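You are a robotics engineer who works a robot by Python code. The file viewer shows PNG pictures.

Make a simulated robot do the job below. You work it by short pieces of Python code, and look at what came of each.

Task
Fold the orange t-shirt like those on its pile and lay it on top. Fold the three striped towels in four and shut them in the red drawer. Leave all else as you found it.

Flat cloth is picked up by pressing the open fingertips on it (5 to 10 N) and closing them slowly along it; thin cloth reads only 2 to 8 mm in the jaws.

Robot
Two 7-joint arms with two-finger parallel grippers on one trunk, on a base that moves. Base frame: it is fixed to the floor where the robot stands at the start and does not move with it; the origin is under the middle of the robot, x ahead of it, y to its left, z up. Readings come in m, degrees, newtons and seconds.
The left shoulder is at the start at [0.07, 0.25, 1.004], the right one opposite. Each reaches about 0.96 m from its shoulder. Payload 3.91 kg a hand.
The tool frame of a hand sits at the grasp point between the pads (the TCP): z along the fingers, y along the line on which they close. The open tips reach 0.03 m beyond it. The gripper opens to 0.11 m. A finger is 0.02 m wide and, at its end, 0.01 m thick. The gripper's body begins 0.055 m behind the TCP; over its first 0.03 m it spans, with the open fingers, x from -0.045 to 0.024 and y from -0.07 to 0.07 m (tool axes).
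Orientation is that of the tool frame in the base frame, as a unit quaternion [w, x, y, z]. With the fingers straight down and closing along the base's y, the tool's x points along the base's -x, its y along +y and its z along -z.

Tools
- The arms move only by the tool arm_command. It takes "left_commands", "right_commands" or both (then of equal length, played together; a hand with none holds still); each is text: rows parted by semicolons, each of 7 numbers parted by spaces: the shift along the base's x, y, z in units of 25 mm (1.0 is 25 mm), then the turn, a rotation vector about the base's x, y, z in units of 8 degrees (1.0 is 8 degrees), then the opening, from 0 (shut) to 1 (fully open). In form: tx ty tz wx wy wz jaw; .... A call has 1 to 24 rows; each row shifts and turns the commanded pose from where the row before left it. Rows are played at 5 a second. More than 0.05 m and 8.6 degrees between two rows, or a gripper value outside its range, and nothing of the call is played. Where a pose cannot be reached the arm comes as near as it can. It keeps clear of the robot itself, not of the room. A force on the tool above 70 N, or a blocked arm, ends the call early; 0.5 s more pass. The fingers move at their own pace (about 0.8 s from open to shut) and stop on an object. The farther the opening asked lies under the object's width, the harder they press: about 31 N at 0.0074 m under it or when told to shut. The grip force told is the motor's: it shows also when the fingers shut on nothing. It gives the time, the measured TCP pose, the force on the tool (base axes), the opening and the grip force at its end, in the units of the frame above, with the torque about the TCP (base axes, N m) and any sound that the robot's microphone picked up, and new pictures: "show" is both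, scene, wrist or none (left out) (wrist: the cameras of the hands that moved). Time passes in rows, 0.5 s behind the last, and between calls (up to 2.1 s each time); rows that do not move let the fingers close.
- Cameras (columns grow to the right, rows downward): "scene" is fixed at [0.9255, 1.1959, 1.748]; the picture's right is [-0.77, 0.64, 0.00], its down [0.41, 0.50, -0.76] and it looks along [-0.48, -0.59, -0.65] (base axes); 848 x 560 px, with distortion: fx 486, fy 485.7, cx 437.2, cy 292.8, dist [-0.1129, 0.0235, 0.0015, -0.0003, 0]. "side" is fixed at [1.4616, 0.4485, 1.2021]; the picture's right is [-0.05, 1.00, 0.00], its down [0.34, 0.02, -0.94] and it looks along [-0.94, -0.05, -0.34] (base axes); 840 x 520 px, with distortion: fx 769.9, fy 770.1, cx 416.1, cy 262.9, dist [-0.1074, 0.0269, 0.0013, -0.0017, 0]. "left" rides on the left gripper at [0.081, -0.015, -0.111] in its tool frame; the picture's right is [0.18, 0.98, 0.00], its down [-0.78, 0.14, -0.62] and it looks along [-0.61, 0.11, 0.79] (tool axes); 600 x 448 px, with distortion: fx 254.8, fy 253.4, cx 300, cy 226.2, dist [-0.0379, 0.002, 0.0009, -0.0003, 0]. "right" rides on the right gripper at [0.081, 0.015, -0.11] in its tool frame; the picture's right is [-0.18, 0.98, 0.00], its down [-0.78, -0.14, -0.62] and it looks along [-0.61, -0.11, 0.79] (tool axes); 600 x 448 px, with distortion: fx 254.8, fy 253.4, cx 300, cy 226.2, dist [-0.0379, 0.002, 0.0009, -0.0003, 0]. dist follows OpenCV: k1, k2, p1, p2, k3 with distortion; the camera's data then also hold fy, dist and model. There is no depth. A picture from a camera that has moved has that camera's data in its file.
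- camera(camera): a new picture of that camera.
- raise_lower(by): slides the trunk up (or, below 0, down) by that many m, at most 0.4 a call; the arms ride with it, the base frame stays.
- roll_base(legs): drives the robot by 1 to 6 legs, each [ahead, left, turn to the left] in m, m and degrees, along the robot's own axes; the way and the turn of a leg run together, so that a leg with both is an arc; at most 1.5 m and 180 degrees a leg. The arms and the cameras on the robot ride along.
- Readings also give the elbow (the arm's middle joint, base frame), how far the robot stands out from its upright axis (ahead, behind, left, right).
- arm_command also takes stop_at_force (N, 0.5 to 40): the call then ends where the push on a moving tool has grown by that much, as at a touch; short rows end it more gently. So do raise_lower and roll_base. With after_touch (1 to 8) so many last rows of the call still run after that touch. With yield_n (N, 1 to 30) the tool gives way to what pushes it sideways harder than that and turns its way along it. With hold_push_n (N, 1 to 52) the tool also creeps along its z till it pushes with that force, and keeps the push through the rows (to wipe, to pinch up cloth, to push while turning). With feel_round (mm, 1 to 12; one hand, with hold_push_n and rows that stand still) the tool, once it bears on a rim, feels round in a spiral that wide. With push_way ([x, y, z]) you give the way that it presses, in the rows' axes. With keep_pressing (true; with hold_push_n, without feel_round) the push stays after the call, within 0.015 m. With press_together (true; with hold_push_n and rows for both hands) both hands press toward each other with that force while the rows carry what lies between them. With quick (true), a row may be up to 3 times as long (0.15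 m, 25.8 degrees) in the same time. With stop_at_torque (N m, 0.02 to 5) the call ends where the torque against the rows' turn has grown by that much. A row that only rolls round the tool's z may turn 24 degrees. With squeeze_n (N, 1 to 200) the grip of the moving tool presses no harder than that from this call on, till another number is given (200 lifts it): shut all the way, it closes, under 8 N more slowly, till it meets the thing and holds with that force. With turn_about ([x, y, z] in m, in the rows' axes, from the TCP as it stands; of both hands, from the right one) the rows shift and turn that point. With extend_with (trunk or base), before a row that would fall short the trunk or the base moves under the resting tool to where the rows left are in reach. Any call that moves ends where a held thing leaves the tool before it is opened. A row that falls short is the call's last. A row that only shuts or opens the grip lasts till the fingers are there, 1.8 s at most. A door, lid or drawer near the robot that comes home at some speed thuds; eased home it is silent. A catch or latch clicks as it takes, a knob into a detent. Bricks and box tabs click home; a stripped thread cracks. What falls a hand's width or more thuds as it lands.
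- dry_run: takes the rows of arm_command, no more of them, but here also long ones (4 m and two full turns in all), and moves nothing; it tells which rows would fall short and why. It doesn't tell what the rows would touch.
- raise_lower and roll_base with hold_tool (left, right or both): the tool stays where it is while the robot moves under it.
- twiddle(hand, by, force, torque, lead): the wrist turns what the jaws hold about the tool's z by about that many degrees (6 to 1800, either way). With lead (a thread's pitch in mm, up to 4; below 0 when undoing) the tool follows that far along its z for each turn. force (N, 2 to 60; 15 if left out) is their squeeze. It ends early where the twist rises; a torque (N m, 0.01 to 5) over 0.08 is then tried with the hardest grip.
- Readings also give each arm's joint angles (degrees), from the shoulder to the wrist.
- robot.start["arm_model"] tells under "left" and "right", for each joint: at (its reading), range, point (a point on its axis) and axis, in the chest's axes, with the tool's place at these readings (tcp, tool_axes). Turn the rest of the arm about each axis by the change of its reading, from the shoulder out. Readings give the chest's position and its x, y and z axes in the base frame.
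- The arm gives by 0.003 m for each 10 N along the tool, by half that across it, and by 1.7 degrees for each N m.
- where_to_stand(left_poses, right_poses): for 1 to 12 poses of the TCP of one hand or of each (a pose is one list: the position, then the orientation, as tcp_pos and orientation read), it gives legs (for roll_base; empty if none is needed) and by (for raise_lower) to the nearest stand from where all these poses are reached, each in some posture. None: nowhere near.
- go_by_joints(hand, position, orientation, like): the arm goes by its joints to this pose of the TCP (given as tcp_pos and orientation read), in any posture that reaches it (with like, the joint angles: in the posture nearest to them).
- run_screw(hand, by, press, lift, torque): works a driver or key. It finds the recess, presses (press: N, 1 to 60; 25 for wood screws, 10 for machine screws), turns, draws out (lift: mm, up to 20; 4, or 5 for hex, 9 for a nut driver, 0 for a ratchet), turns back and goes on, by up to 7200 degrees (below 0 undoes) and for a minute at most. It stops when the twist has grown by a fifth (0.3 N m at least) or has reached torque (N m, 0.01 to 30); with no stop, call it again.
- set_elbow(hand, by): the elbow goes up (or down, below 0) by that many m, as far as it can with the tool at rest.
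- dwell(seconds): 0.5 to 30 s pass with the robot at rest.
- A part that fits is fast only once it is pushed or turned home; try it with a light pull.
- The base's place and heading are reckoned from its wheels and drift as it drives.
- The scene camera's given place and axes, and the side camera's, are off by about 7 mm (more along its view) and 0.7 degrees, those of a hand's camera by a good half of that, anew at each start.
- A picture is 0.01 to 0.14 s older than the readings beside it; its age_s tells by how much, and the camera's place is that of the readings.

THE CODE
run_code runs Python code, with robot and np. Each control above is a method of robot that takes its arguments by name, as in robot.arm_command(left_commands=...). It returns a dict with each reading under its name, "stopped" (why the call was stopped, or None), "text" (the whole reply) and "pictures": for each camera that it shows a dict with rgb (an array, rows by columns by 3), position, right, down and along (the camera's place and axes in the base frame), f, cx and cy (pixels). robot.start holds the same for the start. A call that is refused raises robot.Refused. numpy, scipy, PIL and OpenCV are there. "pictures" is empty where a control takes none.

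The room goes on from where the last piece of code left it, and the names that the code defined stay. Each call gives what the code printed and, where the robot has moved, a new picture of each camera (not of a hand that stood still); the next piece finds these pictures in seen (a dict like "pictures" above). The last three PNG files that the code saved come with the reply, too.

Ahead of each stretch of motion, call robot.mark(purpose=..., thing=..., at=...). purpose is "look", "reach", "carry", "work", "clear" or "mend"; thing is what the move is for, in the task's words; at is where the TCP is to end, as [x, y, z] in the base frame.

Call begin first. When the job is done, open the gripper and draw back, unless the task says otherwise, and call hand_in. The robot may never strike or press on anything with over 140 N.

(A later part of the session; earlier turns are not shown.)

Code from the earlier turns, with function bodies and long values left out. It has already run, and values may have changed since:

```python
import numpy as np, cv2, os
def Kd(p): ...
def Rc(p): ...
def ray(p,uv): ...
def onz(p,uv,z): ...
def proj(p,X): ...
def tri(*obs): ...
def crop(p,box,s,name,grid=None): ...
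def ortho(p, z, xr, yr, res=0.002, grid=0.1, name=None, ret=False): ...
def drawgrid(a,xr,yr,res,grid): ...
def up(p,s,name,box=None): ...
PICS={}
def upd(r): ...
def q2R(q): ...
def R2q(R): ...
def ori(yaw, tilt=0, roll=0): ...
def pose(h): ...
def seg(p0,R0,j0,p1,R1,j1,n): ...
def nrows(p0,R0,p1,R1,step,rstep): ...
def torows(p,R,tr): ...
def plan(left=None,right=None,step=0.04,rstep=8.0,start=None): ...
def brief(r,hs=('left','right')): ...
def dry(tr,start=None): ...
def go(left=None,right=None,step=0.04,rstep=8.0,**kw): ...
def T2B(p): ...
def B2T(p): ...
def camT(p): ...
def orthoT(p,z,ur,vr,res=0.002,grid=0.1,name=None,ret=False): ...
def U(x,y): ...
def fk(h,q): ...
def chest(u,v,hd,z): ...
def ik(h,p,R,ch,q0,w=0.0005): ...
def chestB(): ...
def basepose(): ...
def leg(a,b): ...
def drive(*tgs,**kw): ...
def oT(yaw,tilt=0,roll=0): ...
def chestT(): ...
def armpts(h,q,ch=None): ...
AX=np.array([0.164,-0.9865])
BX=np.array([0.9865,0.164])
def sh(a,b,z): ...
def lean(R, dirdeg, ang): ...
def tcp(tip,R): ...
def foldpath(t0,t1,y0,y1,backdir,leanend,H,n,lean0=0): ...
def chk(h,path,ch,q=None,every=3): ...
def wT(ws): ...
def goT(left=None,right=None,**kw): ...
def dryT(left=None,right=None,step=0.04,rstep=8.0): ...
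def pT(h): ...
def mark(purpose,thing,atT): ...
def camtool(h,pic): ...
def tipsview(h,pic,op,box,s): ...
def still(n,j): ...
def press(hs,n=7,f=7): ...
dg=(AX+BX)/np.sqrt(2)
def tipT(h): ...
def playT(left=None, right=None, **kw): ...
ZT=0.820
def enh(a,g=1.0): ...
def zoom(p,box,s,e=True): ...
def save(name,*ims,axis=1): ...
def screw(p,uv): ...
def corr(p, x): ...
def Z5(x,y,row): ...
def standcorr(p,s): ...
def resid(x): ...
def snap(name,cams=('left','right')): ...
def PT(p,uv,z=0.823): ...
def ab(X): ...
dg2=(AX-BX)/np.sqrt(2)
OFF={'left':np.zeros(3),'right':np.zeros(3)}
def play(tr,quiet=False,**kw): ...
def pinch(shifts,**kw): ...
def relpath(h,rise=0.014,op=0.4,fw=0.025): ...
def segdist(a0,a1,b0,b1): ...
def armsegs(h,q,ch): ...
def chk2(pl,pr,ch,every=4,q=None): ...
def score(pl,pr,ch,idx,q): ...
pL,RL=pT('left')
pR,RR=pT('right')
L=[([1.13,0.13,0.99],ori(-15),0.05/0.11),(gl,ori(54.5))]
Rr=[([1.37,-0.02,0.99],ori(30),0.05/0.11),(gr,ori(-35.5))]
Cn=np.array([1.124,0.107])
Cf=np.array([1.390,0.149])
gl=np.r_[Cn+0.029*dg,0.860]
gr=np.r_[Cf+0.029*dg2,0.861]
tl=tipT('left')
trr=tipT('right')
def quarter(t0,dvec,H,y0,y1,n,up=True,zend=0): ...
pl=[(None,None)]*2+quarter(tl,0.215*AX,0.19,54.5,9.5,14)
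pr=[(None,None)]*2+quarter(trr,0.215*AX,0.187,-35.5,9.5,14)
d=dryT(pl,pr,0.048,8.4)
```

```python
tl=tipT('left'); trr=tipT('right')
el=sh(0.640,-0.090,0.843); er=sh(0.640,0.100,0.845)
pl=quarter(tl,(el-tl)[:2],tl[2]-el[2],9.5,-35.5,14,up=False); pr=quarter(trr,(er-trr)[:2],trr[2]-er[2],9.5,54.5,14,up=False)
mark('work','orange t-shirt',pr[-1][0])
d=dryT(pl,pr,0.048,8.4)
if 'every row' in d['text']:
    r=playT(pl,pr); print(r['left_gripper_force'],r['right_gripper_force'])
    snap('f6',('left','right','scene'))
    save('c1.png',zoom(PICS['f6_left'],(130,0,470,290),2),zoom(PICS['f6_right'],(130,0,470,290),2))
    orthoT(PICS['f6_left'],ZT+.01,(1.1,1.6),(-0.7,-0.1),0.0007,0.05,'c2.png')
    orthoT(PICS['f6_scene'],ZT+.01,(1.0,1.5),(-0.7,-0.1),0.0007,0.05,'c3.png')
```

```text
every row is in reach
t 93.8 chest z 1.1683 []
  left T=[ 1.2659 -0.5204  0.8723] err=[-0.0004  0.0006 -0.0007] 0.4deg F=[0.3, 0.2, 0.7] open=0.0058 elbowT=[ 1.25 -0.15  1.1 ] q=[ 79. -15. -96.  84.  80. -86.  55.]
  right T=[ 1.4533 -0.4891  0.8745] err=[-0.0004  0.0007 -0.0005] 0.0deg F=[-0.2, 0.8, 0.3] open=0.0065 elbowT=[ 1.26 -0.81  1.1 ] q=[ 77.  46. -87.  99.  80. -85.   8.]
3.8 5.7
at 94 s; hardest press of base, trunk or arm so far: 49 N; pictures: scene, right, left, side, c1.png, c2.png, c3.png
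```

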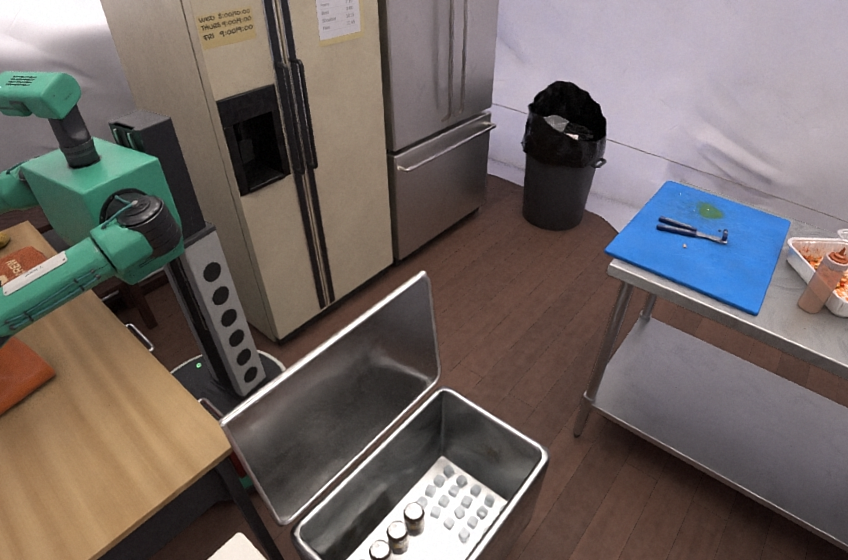

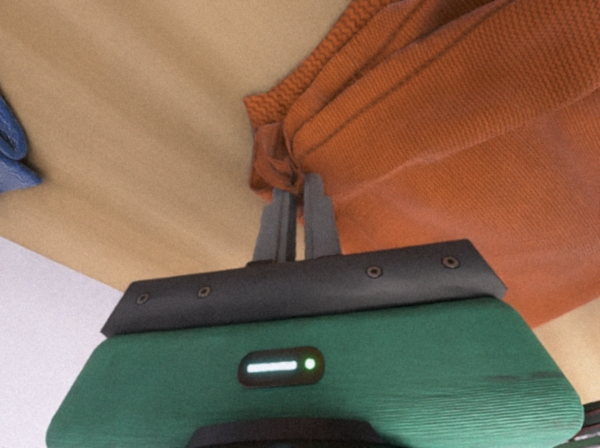

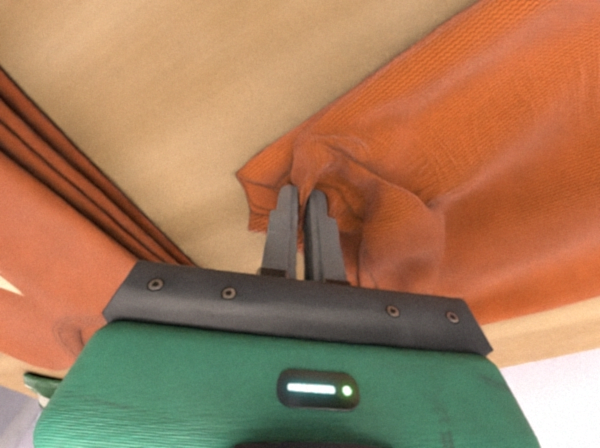

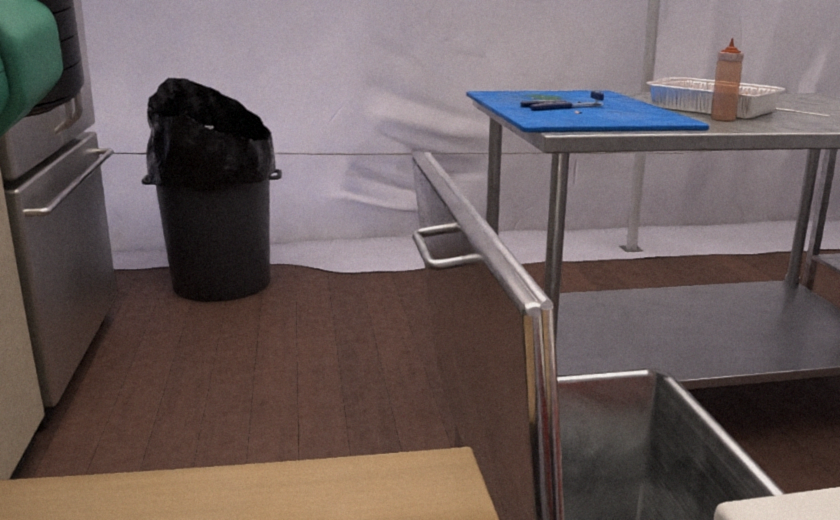

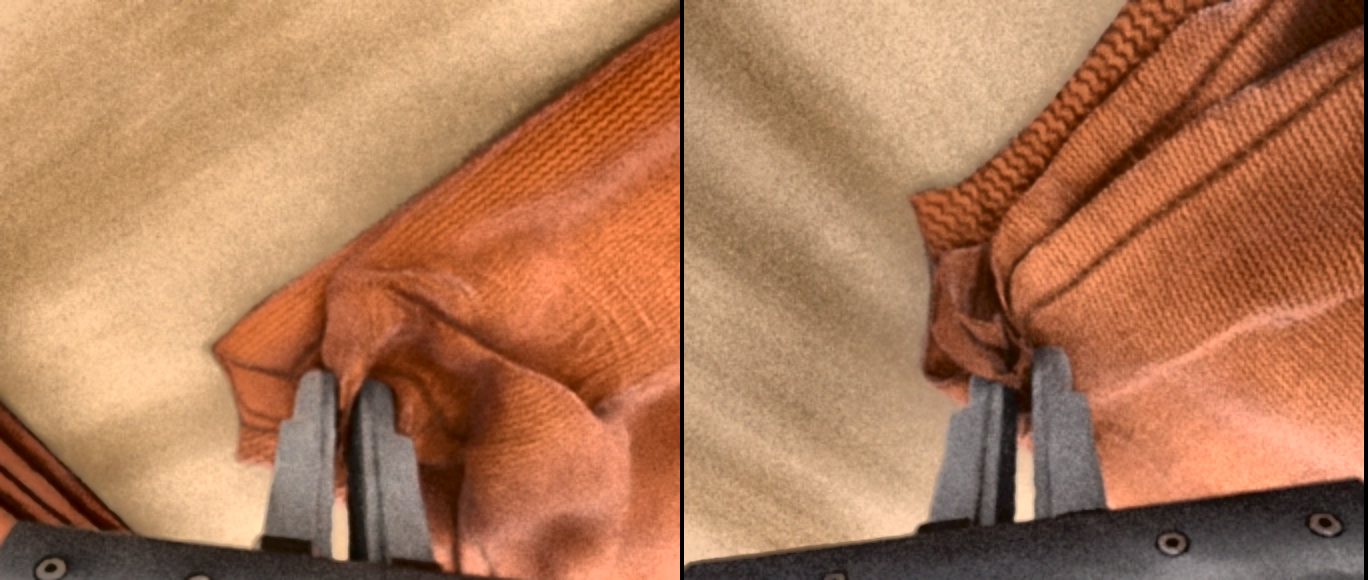

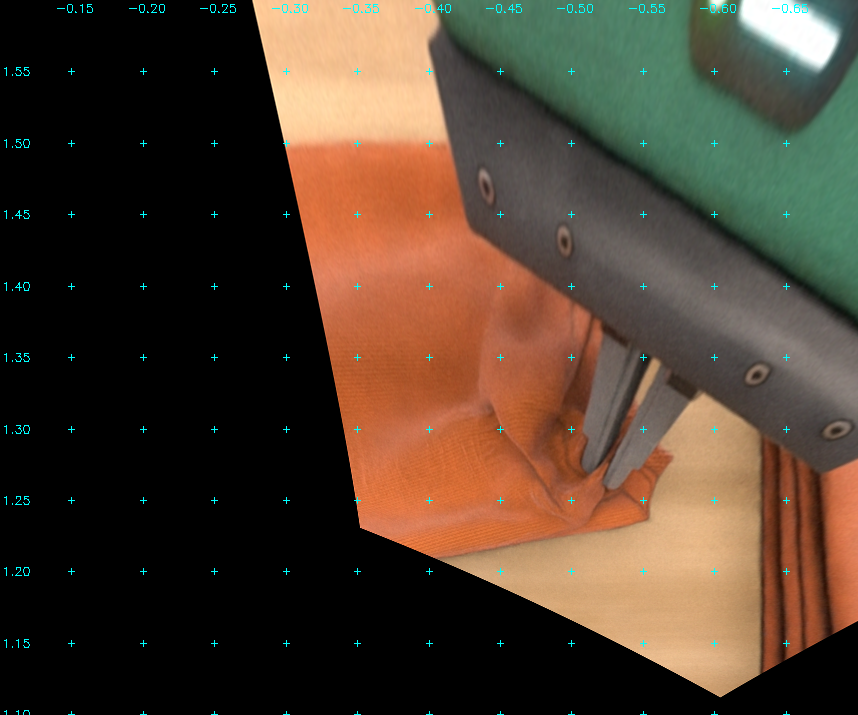

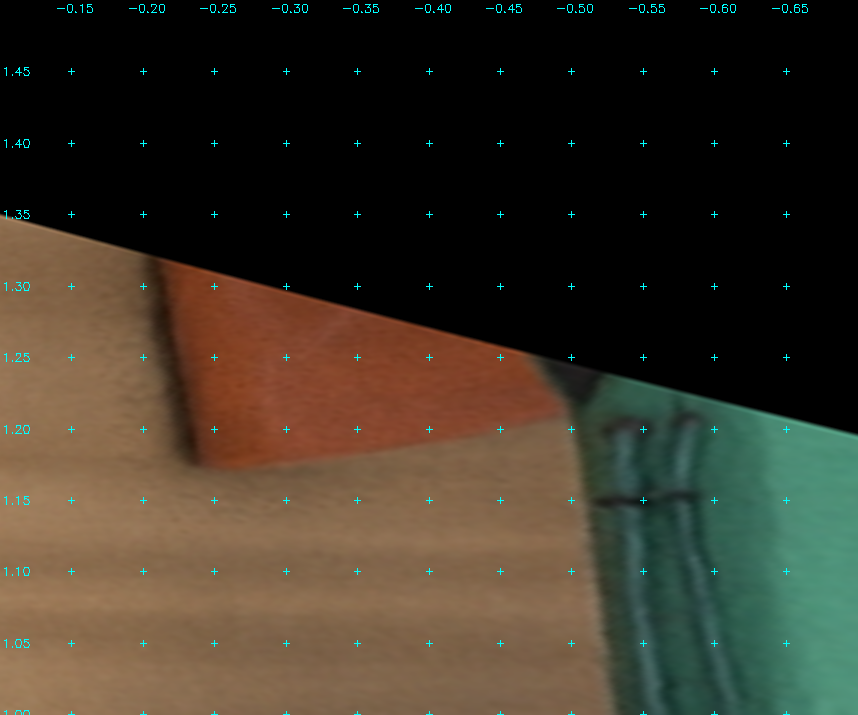

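```python
dnl=(BX-AX)/np.sqrt(2); dnr=(-BX-AX)/np.sqrt(2)   # inward diagonals at the shoulder corners
tl=tipT('left'); trr=tipT('right')
L=[];Rr=[]
for s in(0.25,0.5,0.75,1.0):
    R=lean(ori(-35.5),54.5,7*s); L.append((tcp(tl+np.r_[-dnl*0.022*s,0.003*np.sin(np.pi*s)],R),R,0.06+(0.06/0.11-0.06)*s))
    R=lean(ori(54.5),144.5,7*s); Rr.append((tcp(trr+np.r_[-dnr*0.019*s,0.003*np.sin(np.pi*s)],R),R,0.06+(0.06/0.11-0.06)*s))
mark('reach','orange t-shirt',Rr[-1][0])
d=dryT(L,Rr)
if 'every row' in d['text']:
    r=playT(L,Rr)
    snap('f7',('left','right'))
    save('c1.png',zoom(PICS['f7_left'],(170,50,430,290),2.6),zoom(PICS['f7_right'],(170,50,430,290),2.6))
```

```text
every row is in reach
t 95.0 chest z 1.1682 []
  left T=[ 1.2512 -0.5415  0.8728] err=[ 0.0003 -0.      0.0007] 0.1deg F=[0.2, 0.3, 0.0] open=0.0598 elbowT=[ 1.24 -0.19  1.11] q=[ 81. -21. -98.  81.  78. -90.  59.]
  right T=[ 1.472  -0.5025  0.8745] err=[ 0.0003 -0.0001  0.0002] 0.3deg F=[0.0, 0.6, 0.1] open=0.0595 elbowT=[ 1.26 -0.81  1.1 ] q=[ 76.  46. -85.  92.  87. -85.   0.]
at 95 s; hardest press of base, trunk or arm so far: 49 N; pictures: scene, right, left, side, c1.png
```

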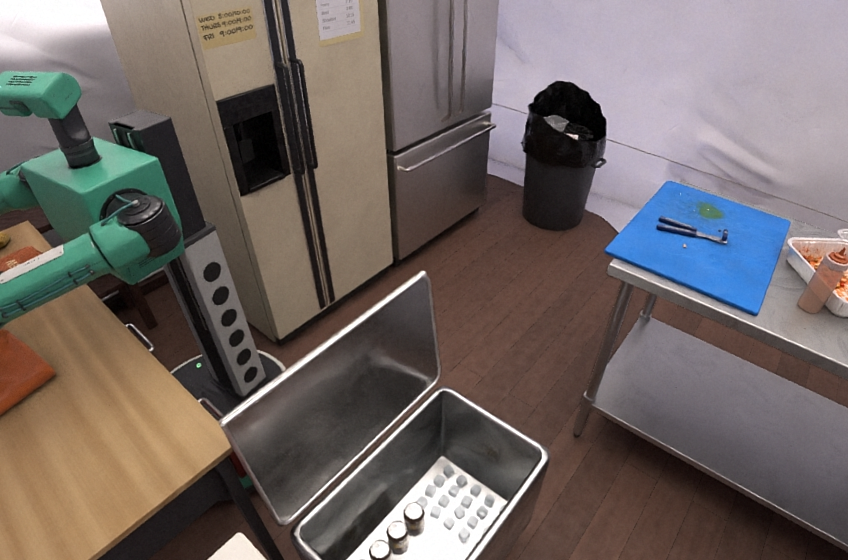

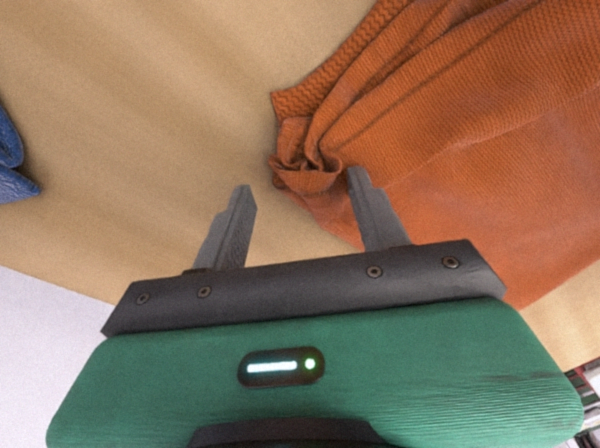

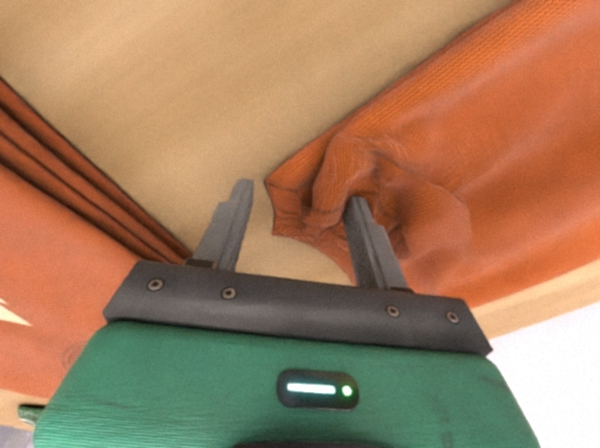

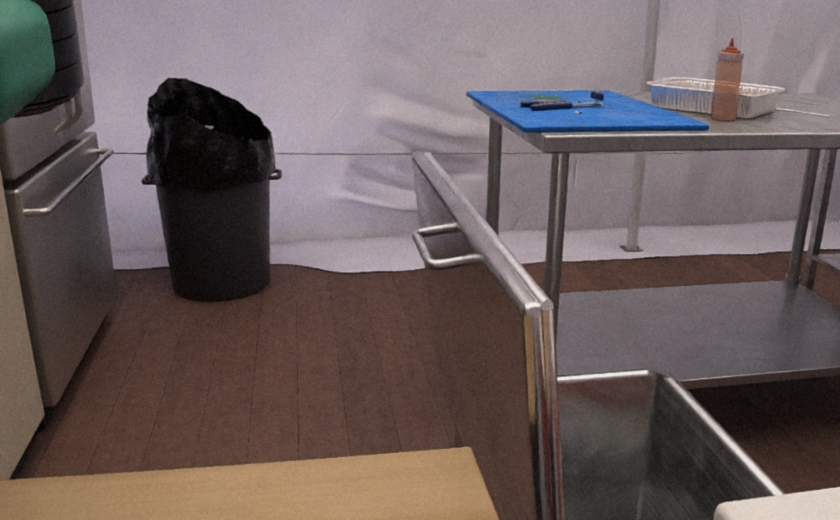

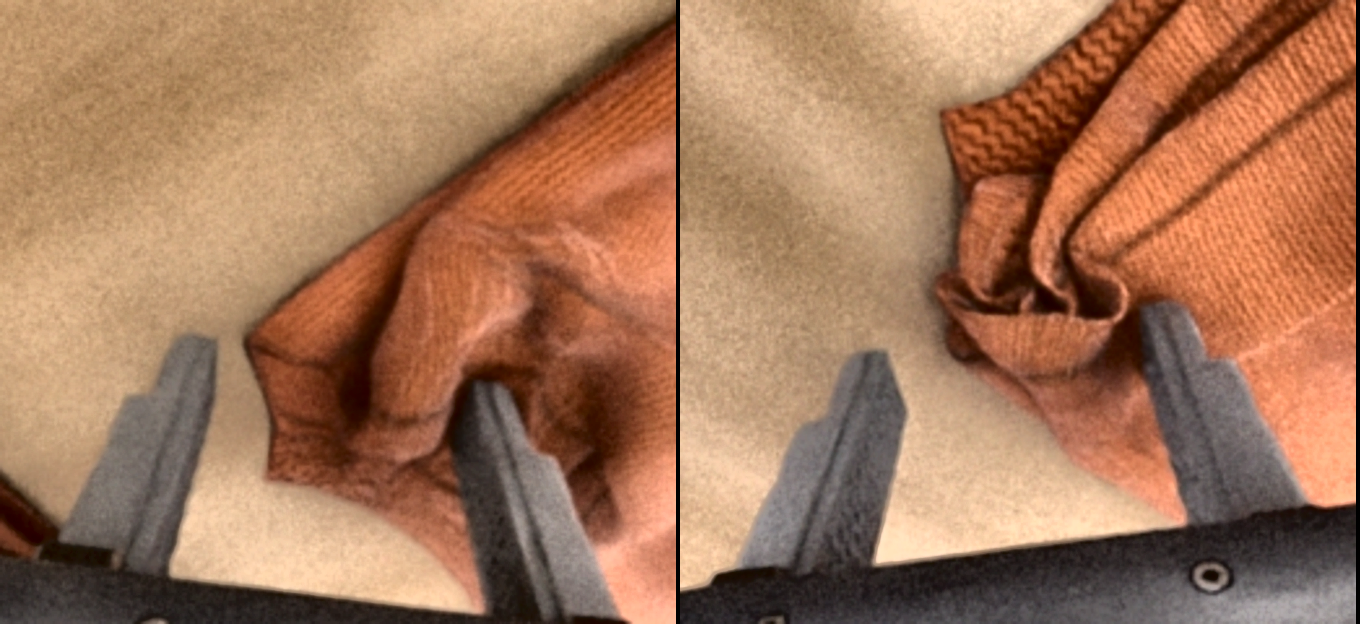

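```python
mark('reach','orange t-shirt',pT('right')[0]+[0,0,-0.018])
r=press(('left','right'),10,9)
for h in('left','right'):
    p,R=pT(h); print(h,[(p+R.apply([0,s*0.035,0.03])).round(4) for s in(1,-1)],r[h+'_moment'])
snap('f8',('left','right'))
save('c1.png',zoom(PICS['f8_left'],(170,50,430,290),2.6),zoom(PICS['f8_right'],(170,50,430,290),2.6))
```

```text
t=97.2 stopped=None
  left: p=[1.3324, -0.2886, 0.8541] F=[-0.1, -0.8, 7.6] open=0.0598 grip=0.1 elbow=[1.2521, 0.0501, 1.0981] q=[79.4, -20.9, -100.2, 80.4, 77.1, -88.5, 58.3]
  right: p=[1.5389, -0.2084, 0.8566] F=[1.7, -0.7, 8.6] open=0.0595 grip=0.1 elbow=[1.3919, -0.548, 1.09] q=[74.3, 45.5, -85.1, 91.8, 85.6, -83.4, 0.2]
left [array([ 1.2745, -0.5084,  0.8289]), array([ 1.2339, -0.5648,  0.8198])] [0.2, -0.01, 0.02]
right [array([ 1.4388, -0.4784,  0.8311]), array([ 1.4955, -0.5186,  0.8226])] [-0.1, -0.1, 0.07]
at 97 s; hardest press of base, trunk or arm so far: 49 N; pictures: scene, right, left, side, c1.png
```

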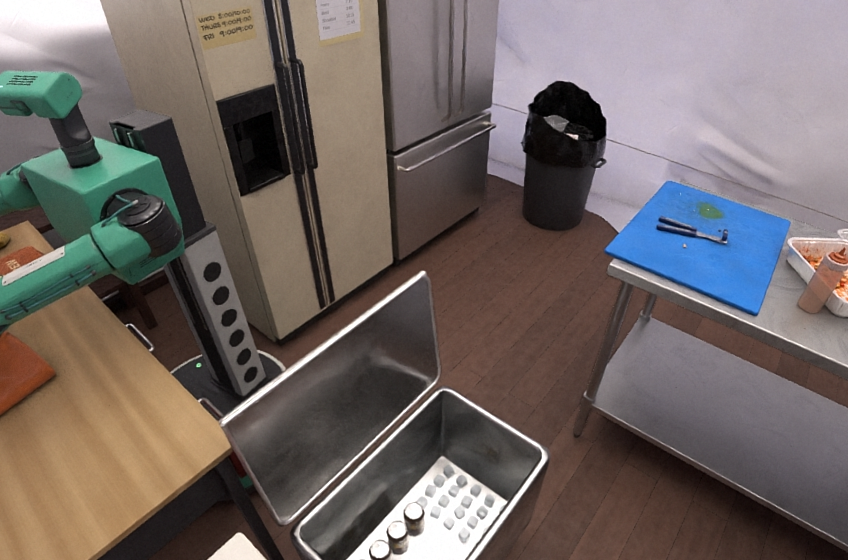

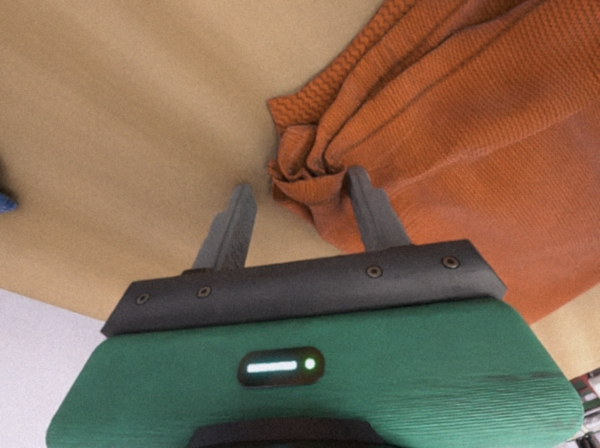

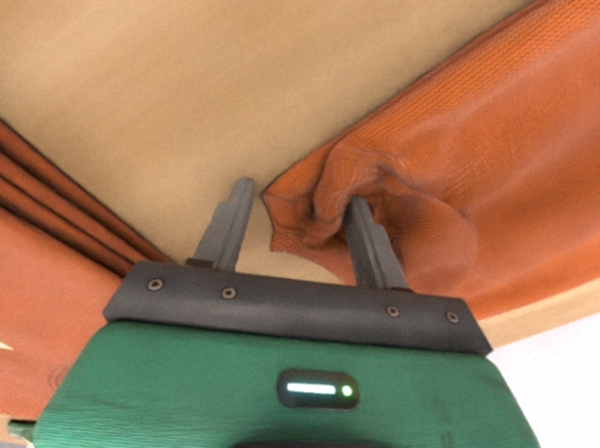

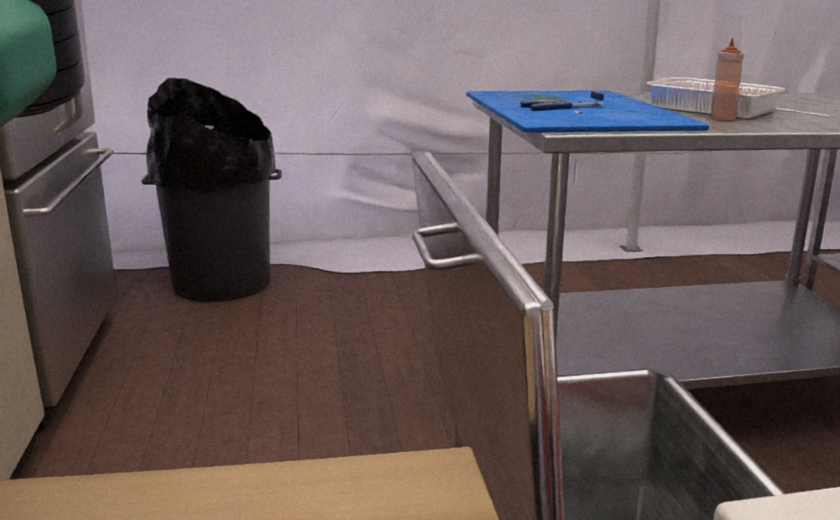

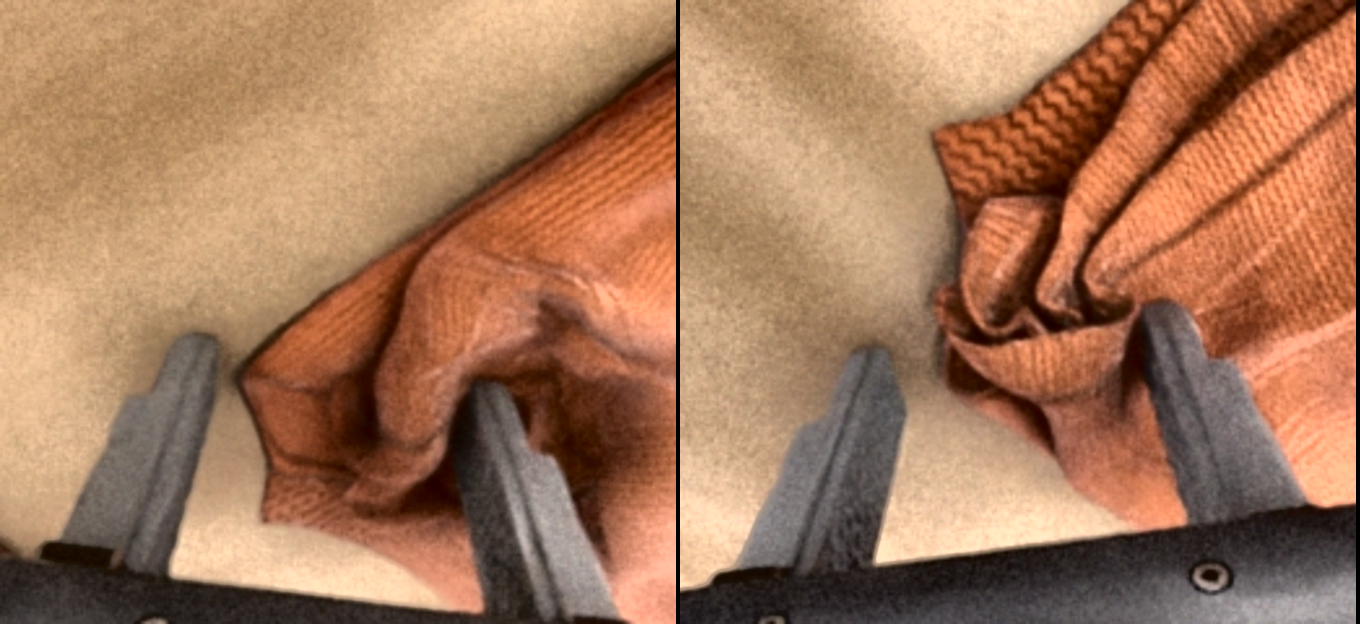

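```python
tl=tipT('left'); trr=tipT('right')
L=[];Rr=[]; n=10
for k in range(1,n+1):
    s=k/n; a=7+9*min(1,s/0.8)**2; sh_=0.024*min(1,s/0.8)
    R=lean(ori(-35.5),54.5,a); L.append((tcp(tl+np.r_[dnl*sh_,0],R),R,0.06/0.11*(1-s)))
    R=lean(ori(54.5),144.5,a); Rr.append((tcp(trr+np.r_[dnr*sh_,0],R),R,0.06/0.11*(1-s)))
L+=[(None,None,0)]*3; Rr+=[(None,None,0)]*3
d=dryT(L,Rr)
if 'every row' in d['text']:
    r=playT(L,Rr,hold_push_n=8); print(r['left_gripper_force'],r['right_gripper_force'])
    for h in('left','right'): OFF[h]=np.array([0,0,-0.0004*max(0,r[h+'_contact_force'][2])])
    snap('p6',('left','right'))
    save('c1.png',zoom(PICS['p6_left'],(170,50,430,290),2.6),zoom(PICS['p6_right'],(170,50,430,290),2.6))
```

```text
every row is in reach
t 105.0 chest z 1.1684 []
  left T=[ 1.263  -0.5244  0.8554] err=[-0.0002 -0.0006  0.0022] 0.1deg F=[-0.2, -2.1, 7.6] open=0.0083 elbowT=[ 1.24 -0.2   1.11] q=[  82.  -22. -103.   80.   76.  -93.   60.]
  right T=[ 1.4538 -0.4898  0.857 ] err=[-0.0005 -0.0005  0.0013] 0.1deg F=[0.9, -0.3, 8.0] open=0.008 elbowT=[ 1.26 -0.8   1.08] q=[ 72.  45. -83.  90.  93. -85.  -2.]
10.5 13.8
at 105 s; hardest press of base, trunk or arm so far: 49 N; pictures: scene, right, left, side, c1.png
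```

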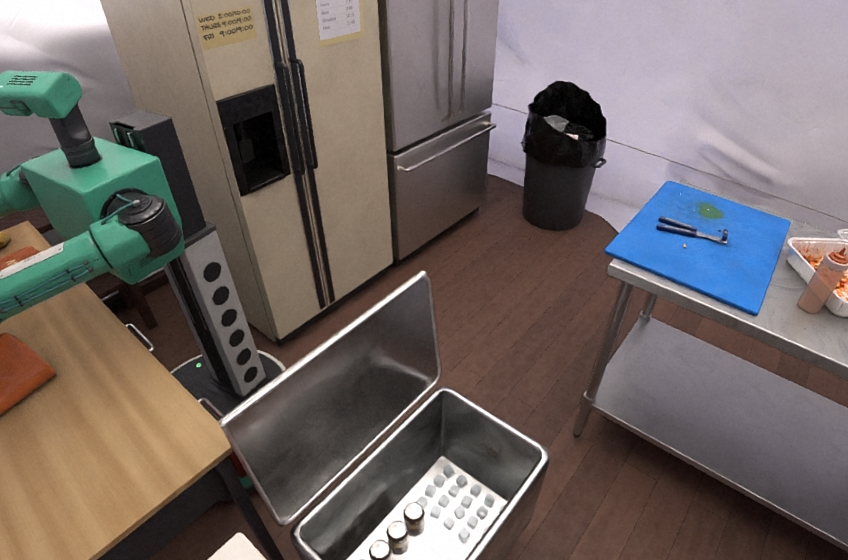

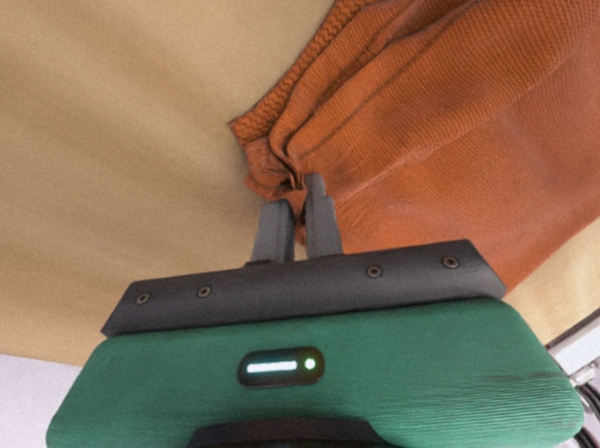

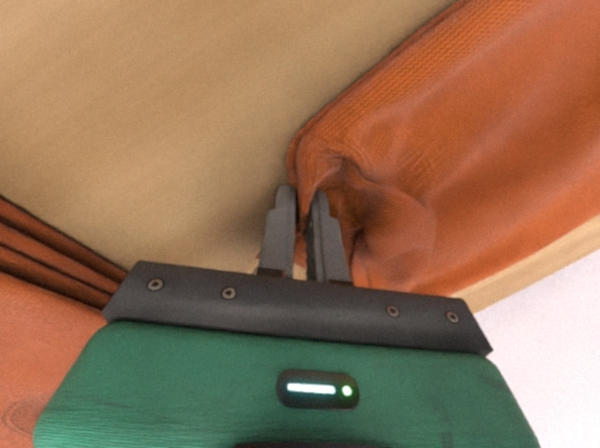

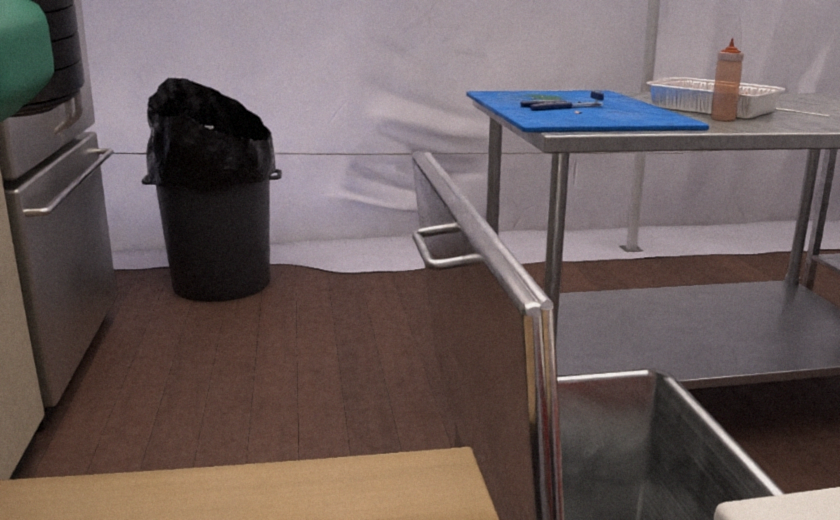

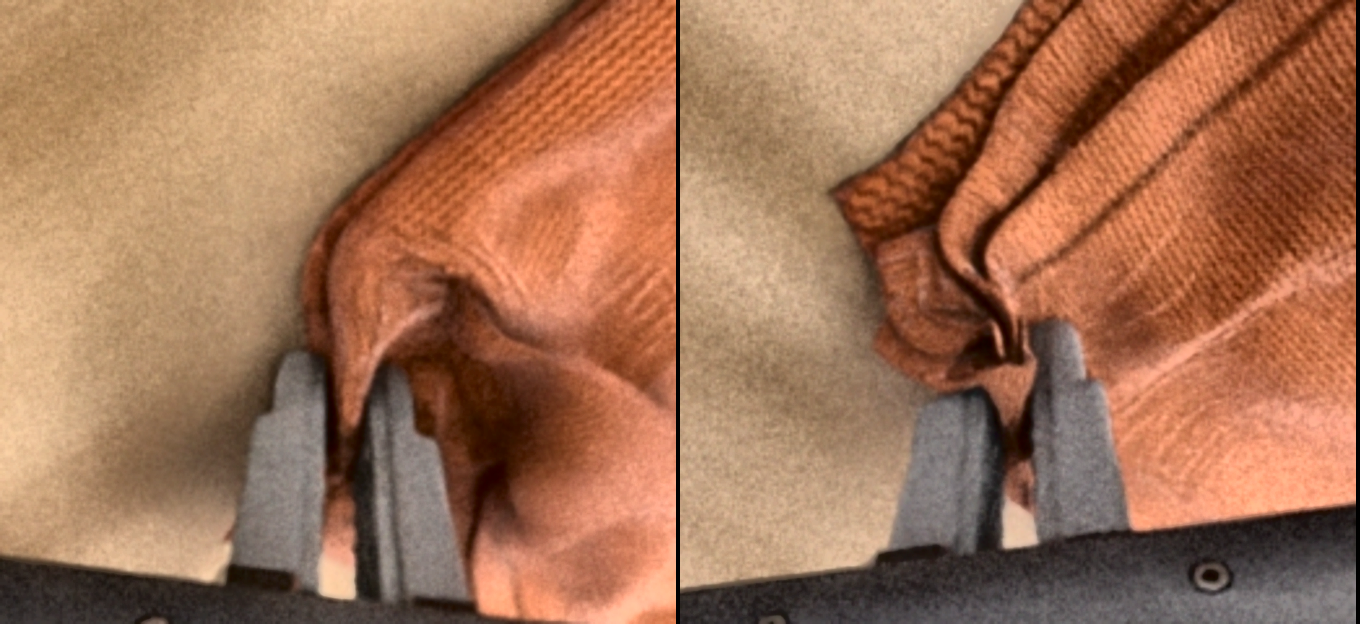

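```python
tl=tipT('left'); trr=tipT('right'); print(ab(tl),ab(trr))
L=[];Rr=[]
for s in(0.15,0.35,0.55,0.78,1.0):
    dv=np.r_[-0.02*AX*s*s,0.07*s]
    R=lean(ori(-35.5),54.5,16-6*s); L.append((tcp(tl+dv,R),R,0))
    R=lean(ori(54.5),144.5,16-6*s); Rr.append((tcp(trr+dv,R),R,0))
mark('carry','orange t-shirt',Rr[-1][0])
r=playT(L,Rr); print(r['left_gripper_force'],r['right_gripper_force'])
snap('p7',('left','right','scene'))
save('c1.png',zoom(PICS['p7_left'],(170,50,430,290),2.6),zoom(PICS['p7_right'],(170,50,430,290),2.6))
```

```text
[ 0.6369 -0.0879] [0.6341 0.0944]
t 107.4 chest z 1.1689 []
  left T=[ 1.2622 -0.4998  0.9253] err=[ 0.0003  0.0024 -0.0008] 0.3deg F=[0.1, 0.0, -0.8] open=0.0078 elbowT=[ 1.25 -0.16  1.14] q=[ 86. -16. -94.  88.  81. -95.  59.]
  right T=[ 1.448  -0.467   0.9268] err=[-0.0003  0.0012 -0.0009] 0.7deg F=[-0.2, 0.4, -0.2] open=0.0077 elbowT=[ 1.27 -0.8   1.11] q=[ 78.  44. -81.  96.  92. -91.   6.]
9.7 13.0
at 108 s; hardest press of base, trunk or arm so far: 49 N; pictures: scene, right, left, side, c1.png
```

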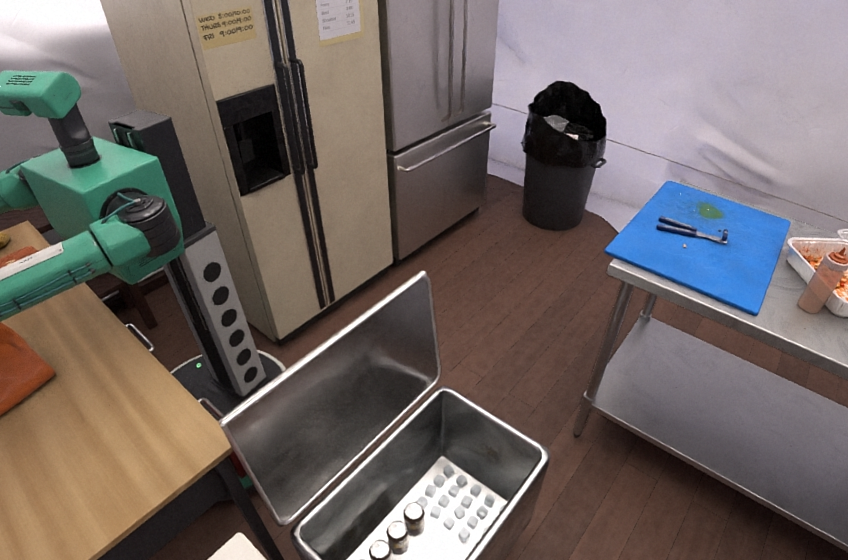

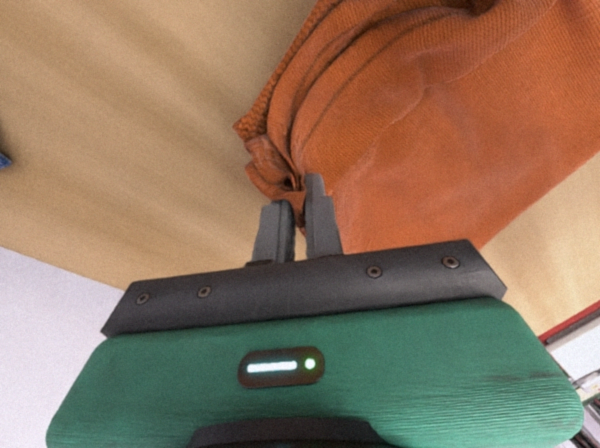

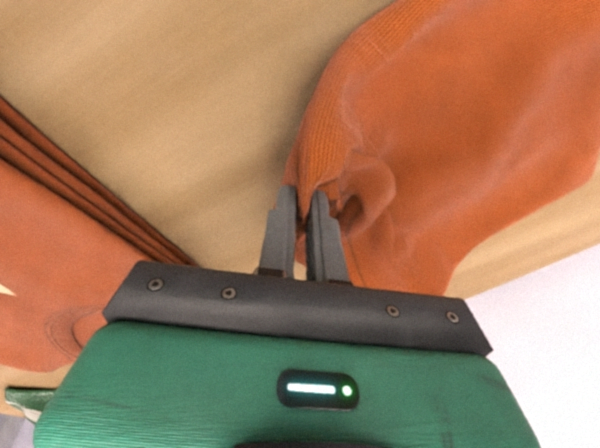

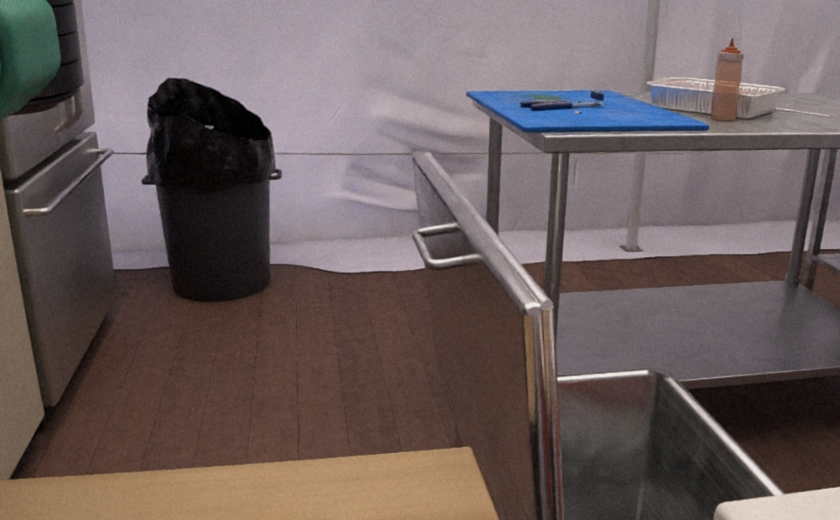

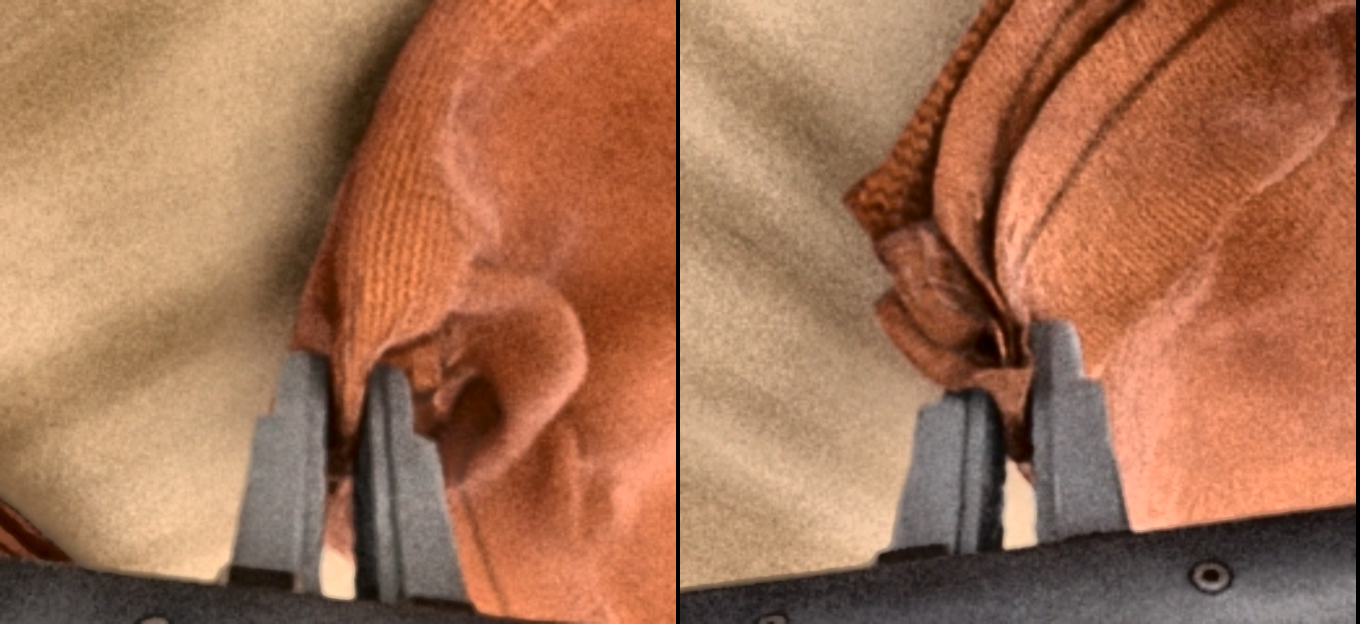

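```python
def pair(c,z,phi,half,yl,yr,out,back=0):
    # phi: way the print faces; left hand sits at phi-90; tips at height z
    e=np.array([np.cos(np.radians(phi-90)),np.sin(np.radians(phi-90))])
    RL=lean(lean(ori(phi+90+yl),phi+90,out),phi,back); RR=lean(lean(ori(phi+90+yr),phi-90,out),phi,back)
    return (tcp(np.r_[np.array(c)+half*e,z],RL),RL,0),(tcp(np.r_[np.array(c)-half*e,z],RR),RR,0)
HALF=0.093
A=[pair((1.33,-0.44),1.13,-85,HALF,-25,25,8),pair((1.29,-0.44),1.19,-110,HALF,0,0,10)]
chk2([a[0] for a in A],[a[1] for a in A],chest(0.825,-0.348,8.9,1.34),1)
c=np.array([1.29,-0.44])-[0.825,-0.348]; t=np.radians(-34); c=np.array([[np.cos(t),-np.sin(t)],[np.sin(t),np.cos(t)]])@c+[0.825,-0.348]; print(c)
B=[pair(c,1.19,-144,HALF,0,0,10),pair((1.04,-0.79),1.19,-178.2,HALF,0,0,10),pair((1.2,-0.785),1.05,-178.2,HALF,10,-10,10,10),pair((1.335,-0.78),0.875,-178.2,HALF,25,-25,8,25)]
chk2([a[0] for a in B],[a[1] for a in B],chest(0.825,-0.348,-25,1.34),1)
```

```text
0 L 0.0 0 [ 87.  -5. -87. 104.  81. -96.  80.] [ 1.26 -0.08  1.33] R 0.0 0 [ 85.  38. -82.  97.  94. -99.  38.] [ 1.29 -0.76  1.31] gap 0.082 ('wrist', 'cam')
1 L 0.0 0 [ 91.   1. -80. 116.  85. -98.  85.] [ 1.25 -0.04  1.35] R 0.0 0 [ 90.  47. -81. 106. 103. -99.  90.] [ 1.26 -0.82  1.35] gap 0.08 ('wrist', 'cam')
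[ 1.1591 -0.6843]
0 L 0.0 0 [ 91.   1. -80. 116.  85. -98.  85.] [ 1.35 -0.33  1.35] R 0.0 0 [ 91.  48. -82. 106. 104. -99.  90.] [ 0.92 -0.98  1.35] gap 0.08 ('wrist', 'cam')
1 L 0.0 0 [ 90. -12. -81. 102.  85. -93.  51.] [ 1.3  -0.41  1.35] R 0.0 0 [ 92.  82. -81. 121. 106. -97. 104.] [ 0.69 -0.99  1.35] gap 0.08 ('wrist', 'cam')
2 L 0.0 0 [ 76.   5. -86.  92.  81. -80.  34.] [ 1.35 -0.3   1.25] R 0.0 0 [ 82.  54. -90.  93.  97. -91. 113.] [ 0.88 -0.99  1.3 ] gap 0.082 ('wrist', 'cam')
3 L 0.0 0 [ 62.   1. -82.  51.  90. -77.   8.] [ 1.31 -0.31  1.16] R 0.0 0 [ 70.  12. -96.  25.  93. -95. 104.] [ 1.1  -0.82  1.21] gap 0.082 ('wrist', 'cam')
at 108 s; hardest press of base, trunk or arm so far: 49 N; pictures: none, as the robot has not moved
```

```python
chk2([a[0] for a in B],[a[1] for a in B],chest(0.825,-0.348,-23,1.28),1)
mark('carry','orange t-shirt',[1.04,-0.88,1.22])
r=upd(robot.raise_lower(by=0.11,)); print(r['stopped'],pT('left')[0],r['left_opening'],r['right_opening'])
A=[pair((1.335,-0.43),1.10,-82,HALF,-35,35,9),pair((1.32,-0.43),1.165,-90,HALF,-15,15,10),pair((1.29,-0.44),1.195,-112,HALF,0,0,10)]
L=[a[0] for a in A];Rr=[a[1] for a in A]
d=dryT(L,Rr)
if 'every row' in d['text']:
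    r=goT(L,Rr,step=0.02,rstep=6)
    snap('c1',('left','right','scene'))
```

```text
0 L 0.0 0 [  96.   -1.  -75.  112.   91. -101.   83.] [ 1.34 -0.33  1.33] R 0.0 0 [  98.   50.  -81.  106.  110. -103.   91.] [ 0.93 -0.98  1.32] gap 0.08 ('wrist', 'cam')
1 L 0.0 0 [ 95. -15. -75.  99.  90. -96.  49.] [ 1.29 -0.4   1.32] R 0.0 0 [ 100.   83.  -80.  119.  111. -104.  106.] [ 0.7  -0.99  1.29] gap 0.08 ('wrist', 'cam')
2 L 0.0 0 [ 80.   2. -82.  92.  85. -85.  34.] [ 1.35 -0.3   1.21] R 0.0 0 [ 88.  57. -90.  96. 101. -96. 115.] [ 0.88 -0.99  1.27] gap 0.082 ('wrist', 'cam')
3 L 0.0 0 [ 66.   1. -80.  55.  91. -81.  12.] [ 1.32 -0.3   1.12] R 0.0 0 [ 76.  22. -97.  42.  96. -98. 112.] [ 1.08 -0.87  1.19] gap 0.082 ('wrist', 'cam')
None [ 1.2628 -0.4999  1.0348] 0.0078 0.0077
every row is in reach
t 114.0 chest z 1.279 []
  left T=[ 1.1987 -0.4032  1.2252] err=[-0.0002 -0.0001  0.0007] 0.3deg F=[0.4, 0.6, -0.9] open=0.0078 elbowT=[ 1.25 -0.03  1.35] q=[ 99.   2. -76. 115.  94. -98.  83.]
  right T=[ 1.3802 -0.4774  1.2261] err=[-0.0007 -0.0007  0.0016] 0.3deg F=[-0.4, 0.5, -1.0] open=0.0073 elbowT=[ 1.26 -0.82  1.33] q=[ 101.   48.  -83.  106.  111. -102.   93.]
at 115 s; hardest press of base, trunk or arm so far: 49 N; pictures: scene, right, left, side
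```

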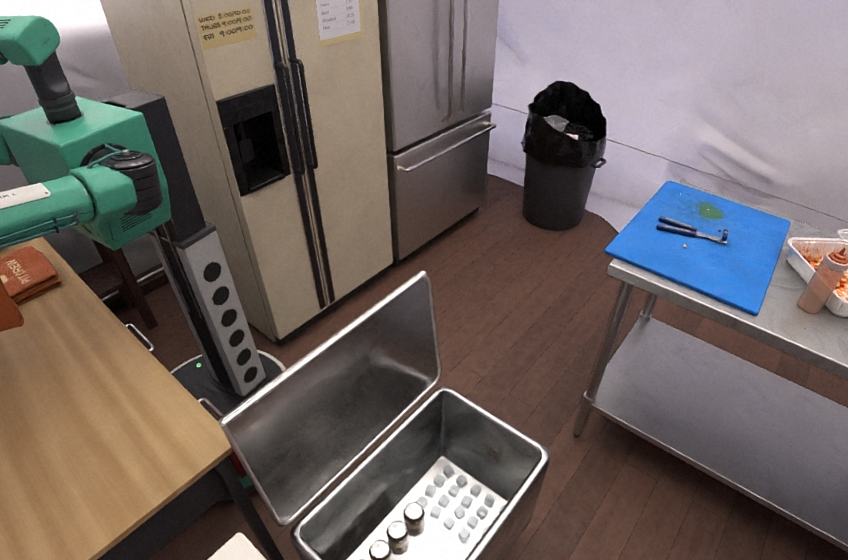

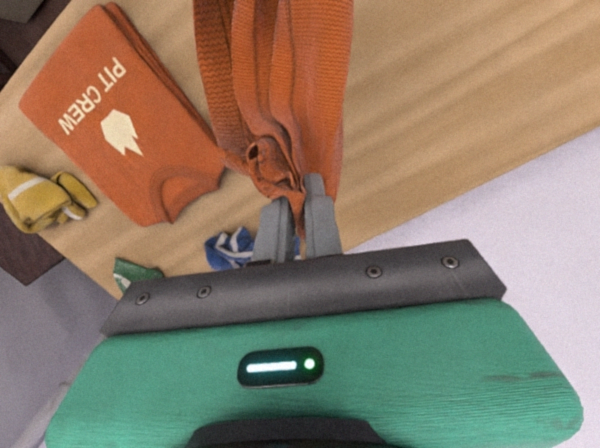

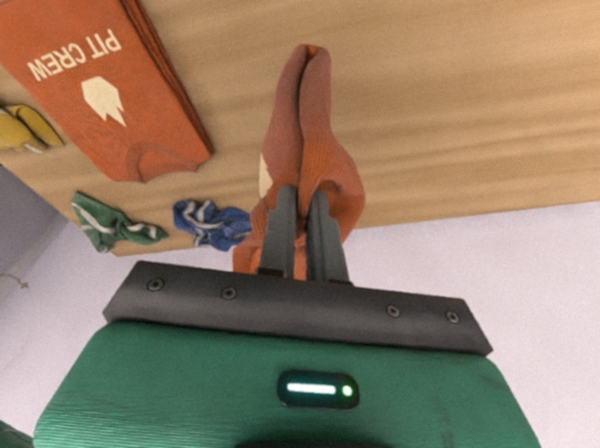

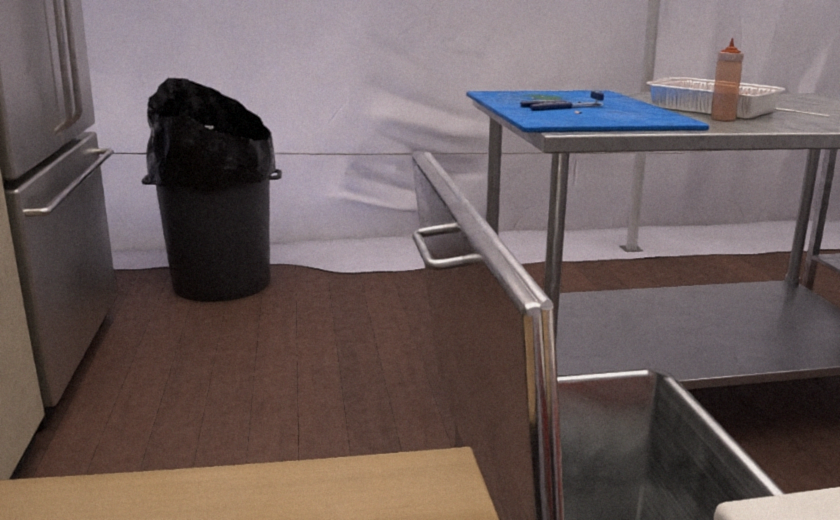

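```python
cl,cr,cs=PICS['c1_left'],PICS['c1_right'],PICS['c1_scene']
X,e=tri((cl,(312,45)),(cs,(22,324))); print('bottom corner',B2T(X),e)
for nm,a,b in[('flame tip',(125,126),(142,156)),('neck L',(197,170),(218,190)),('neck R',(144,182),(171,223)),('P',(121,47),(126,72))]:
    X,e=tri((cl,a),(cr,b)); print(nm,B2T(X),e)
save('c1.png',orthoT(cr,0.85,(0.95,1.45),(-1.05,-0.55),0.0008,0.05),orthoT(cl,0.85,(0.95,1.45),(-1.05,-0.55),0.0008,0.05))
```

```text
bottom corner [ 1.1766 -0.3942  0.9123] [0.0047, 0.0047]
flame tip [ 1.2499 -0.7864  0.8467] [0.0001, 0.0001]
neck L [ 1.3906 -0.7107  0.8247] [0.0008, 0.0008]
neck R [ 1.3947 -0.86    0.8288] [0.0004, 0.0004]
P [ 1.1302 -0.6972  0.8475] [0.0, 0.0]
at 115 s; hardest press of base, trunk or arm so far: 49 N; pictures: c1.png
```

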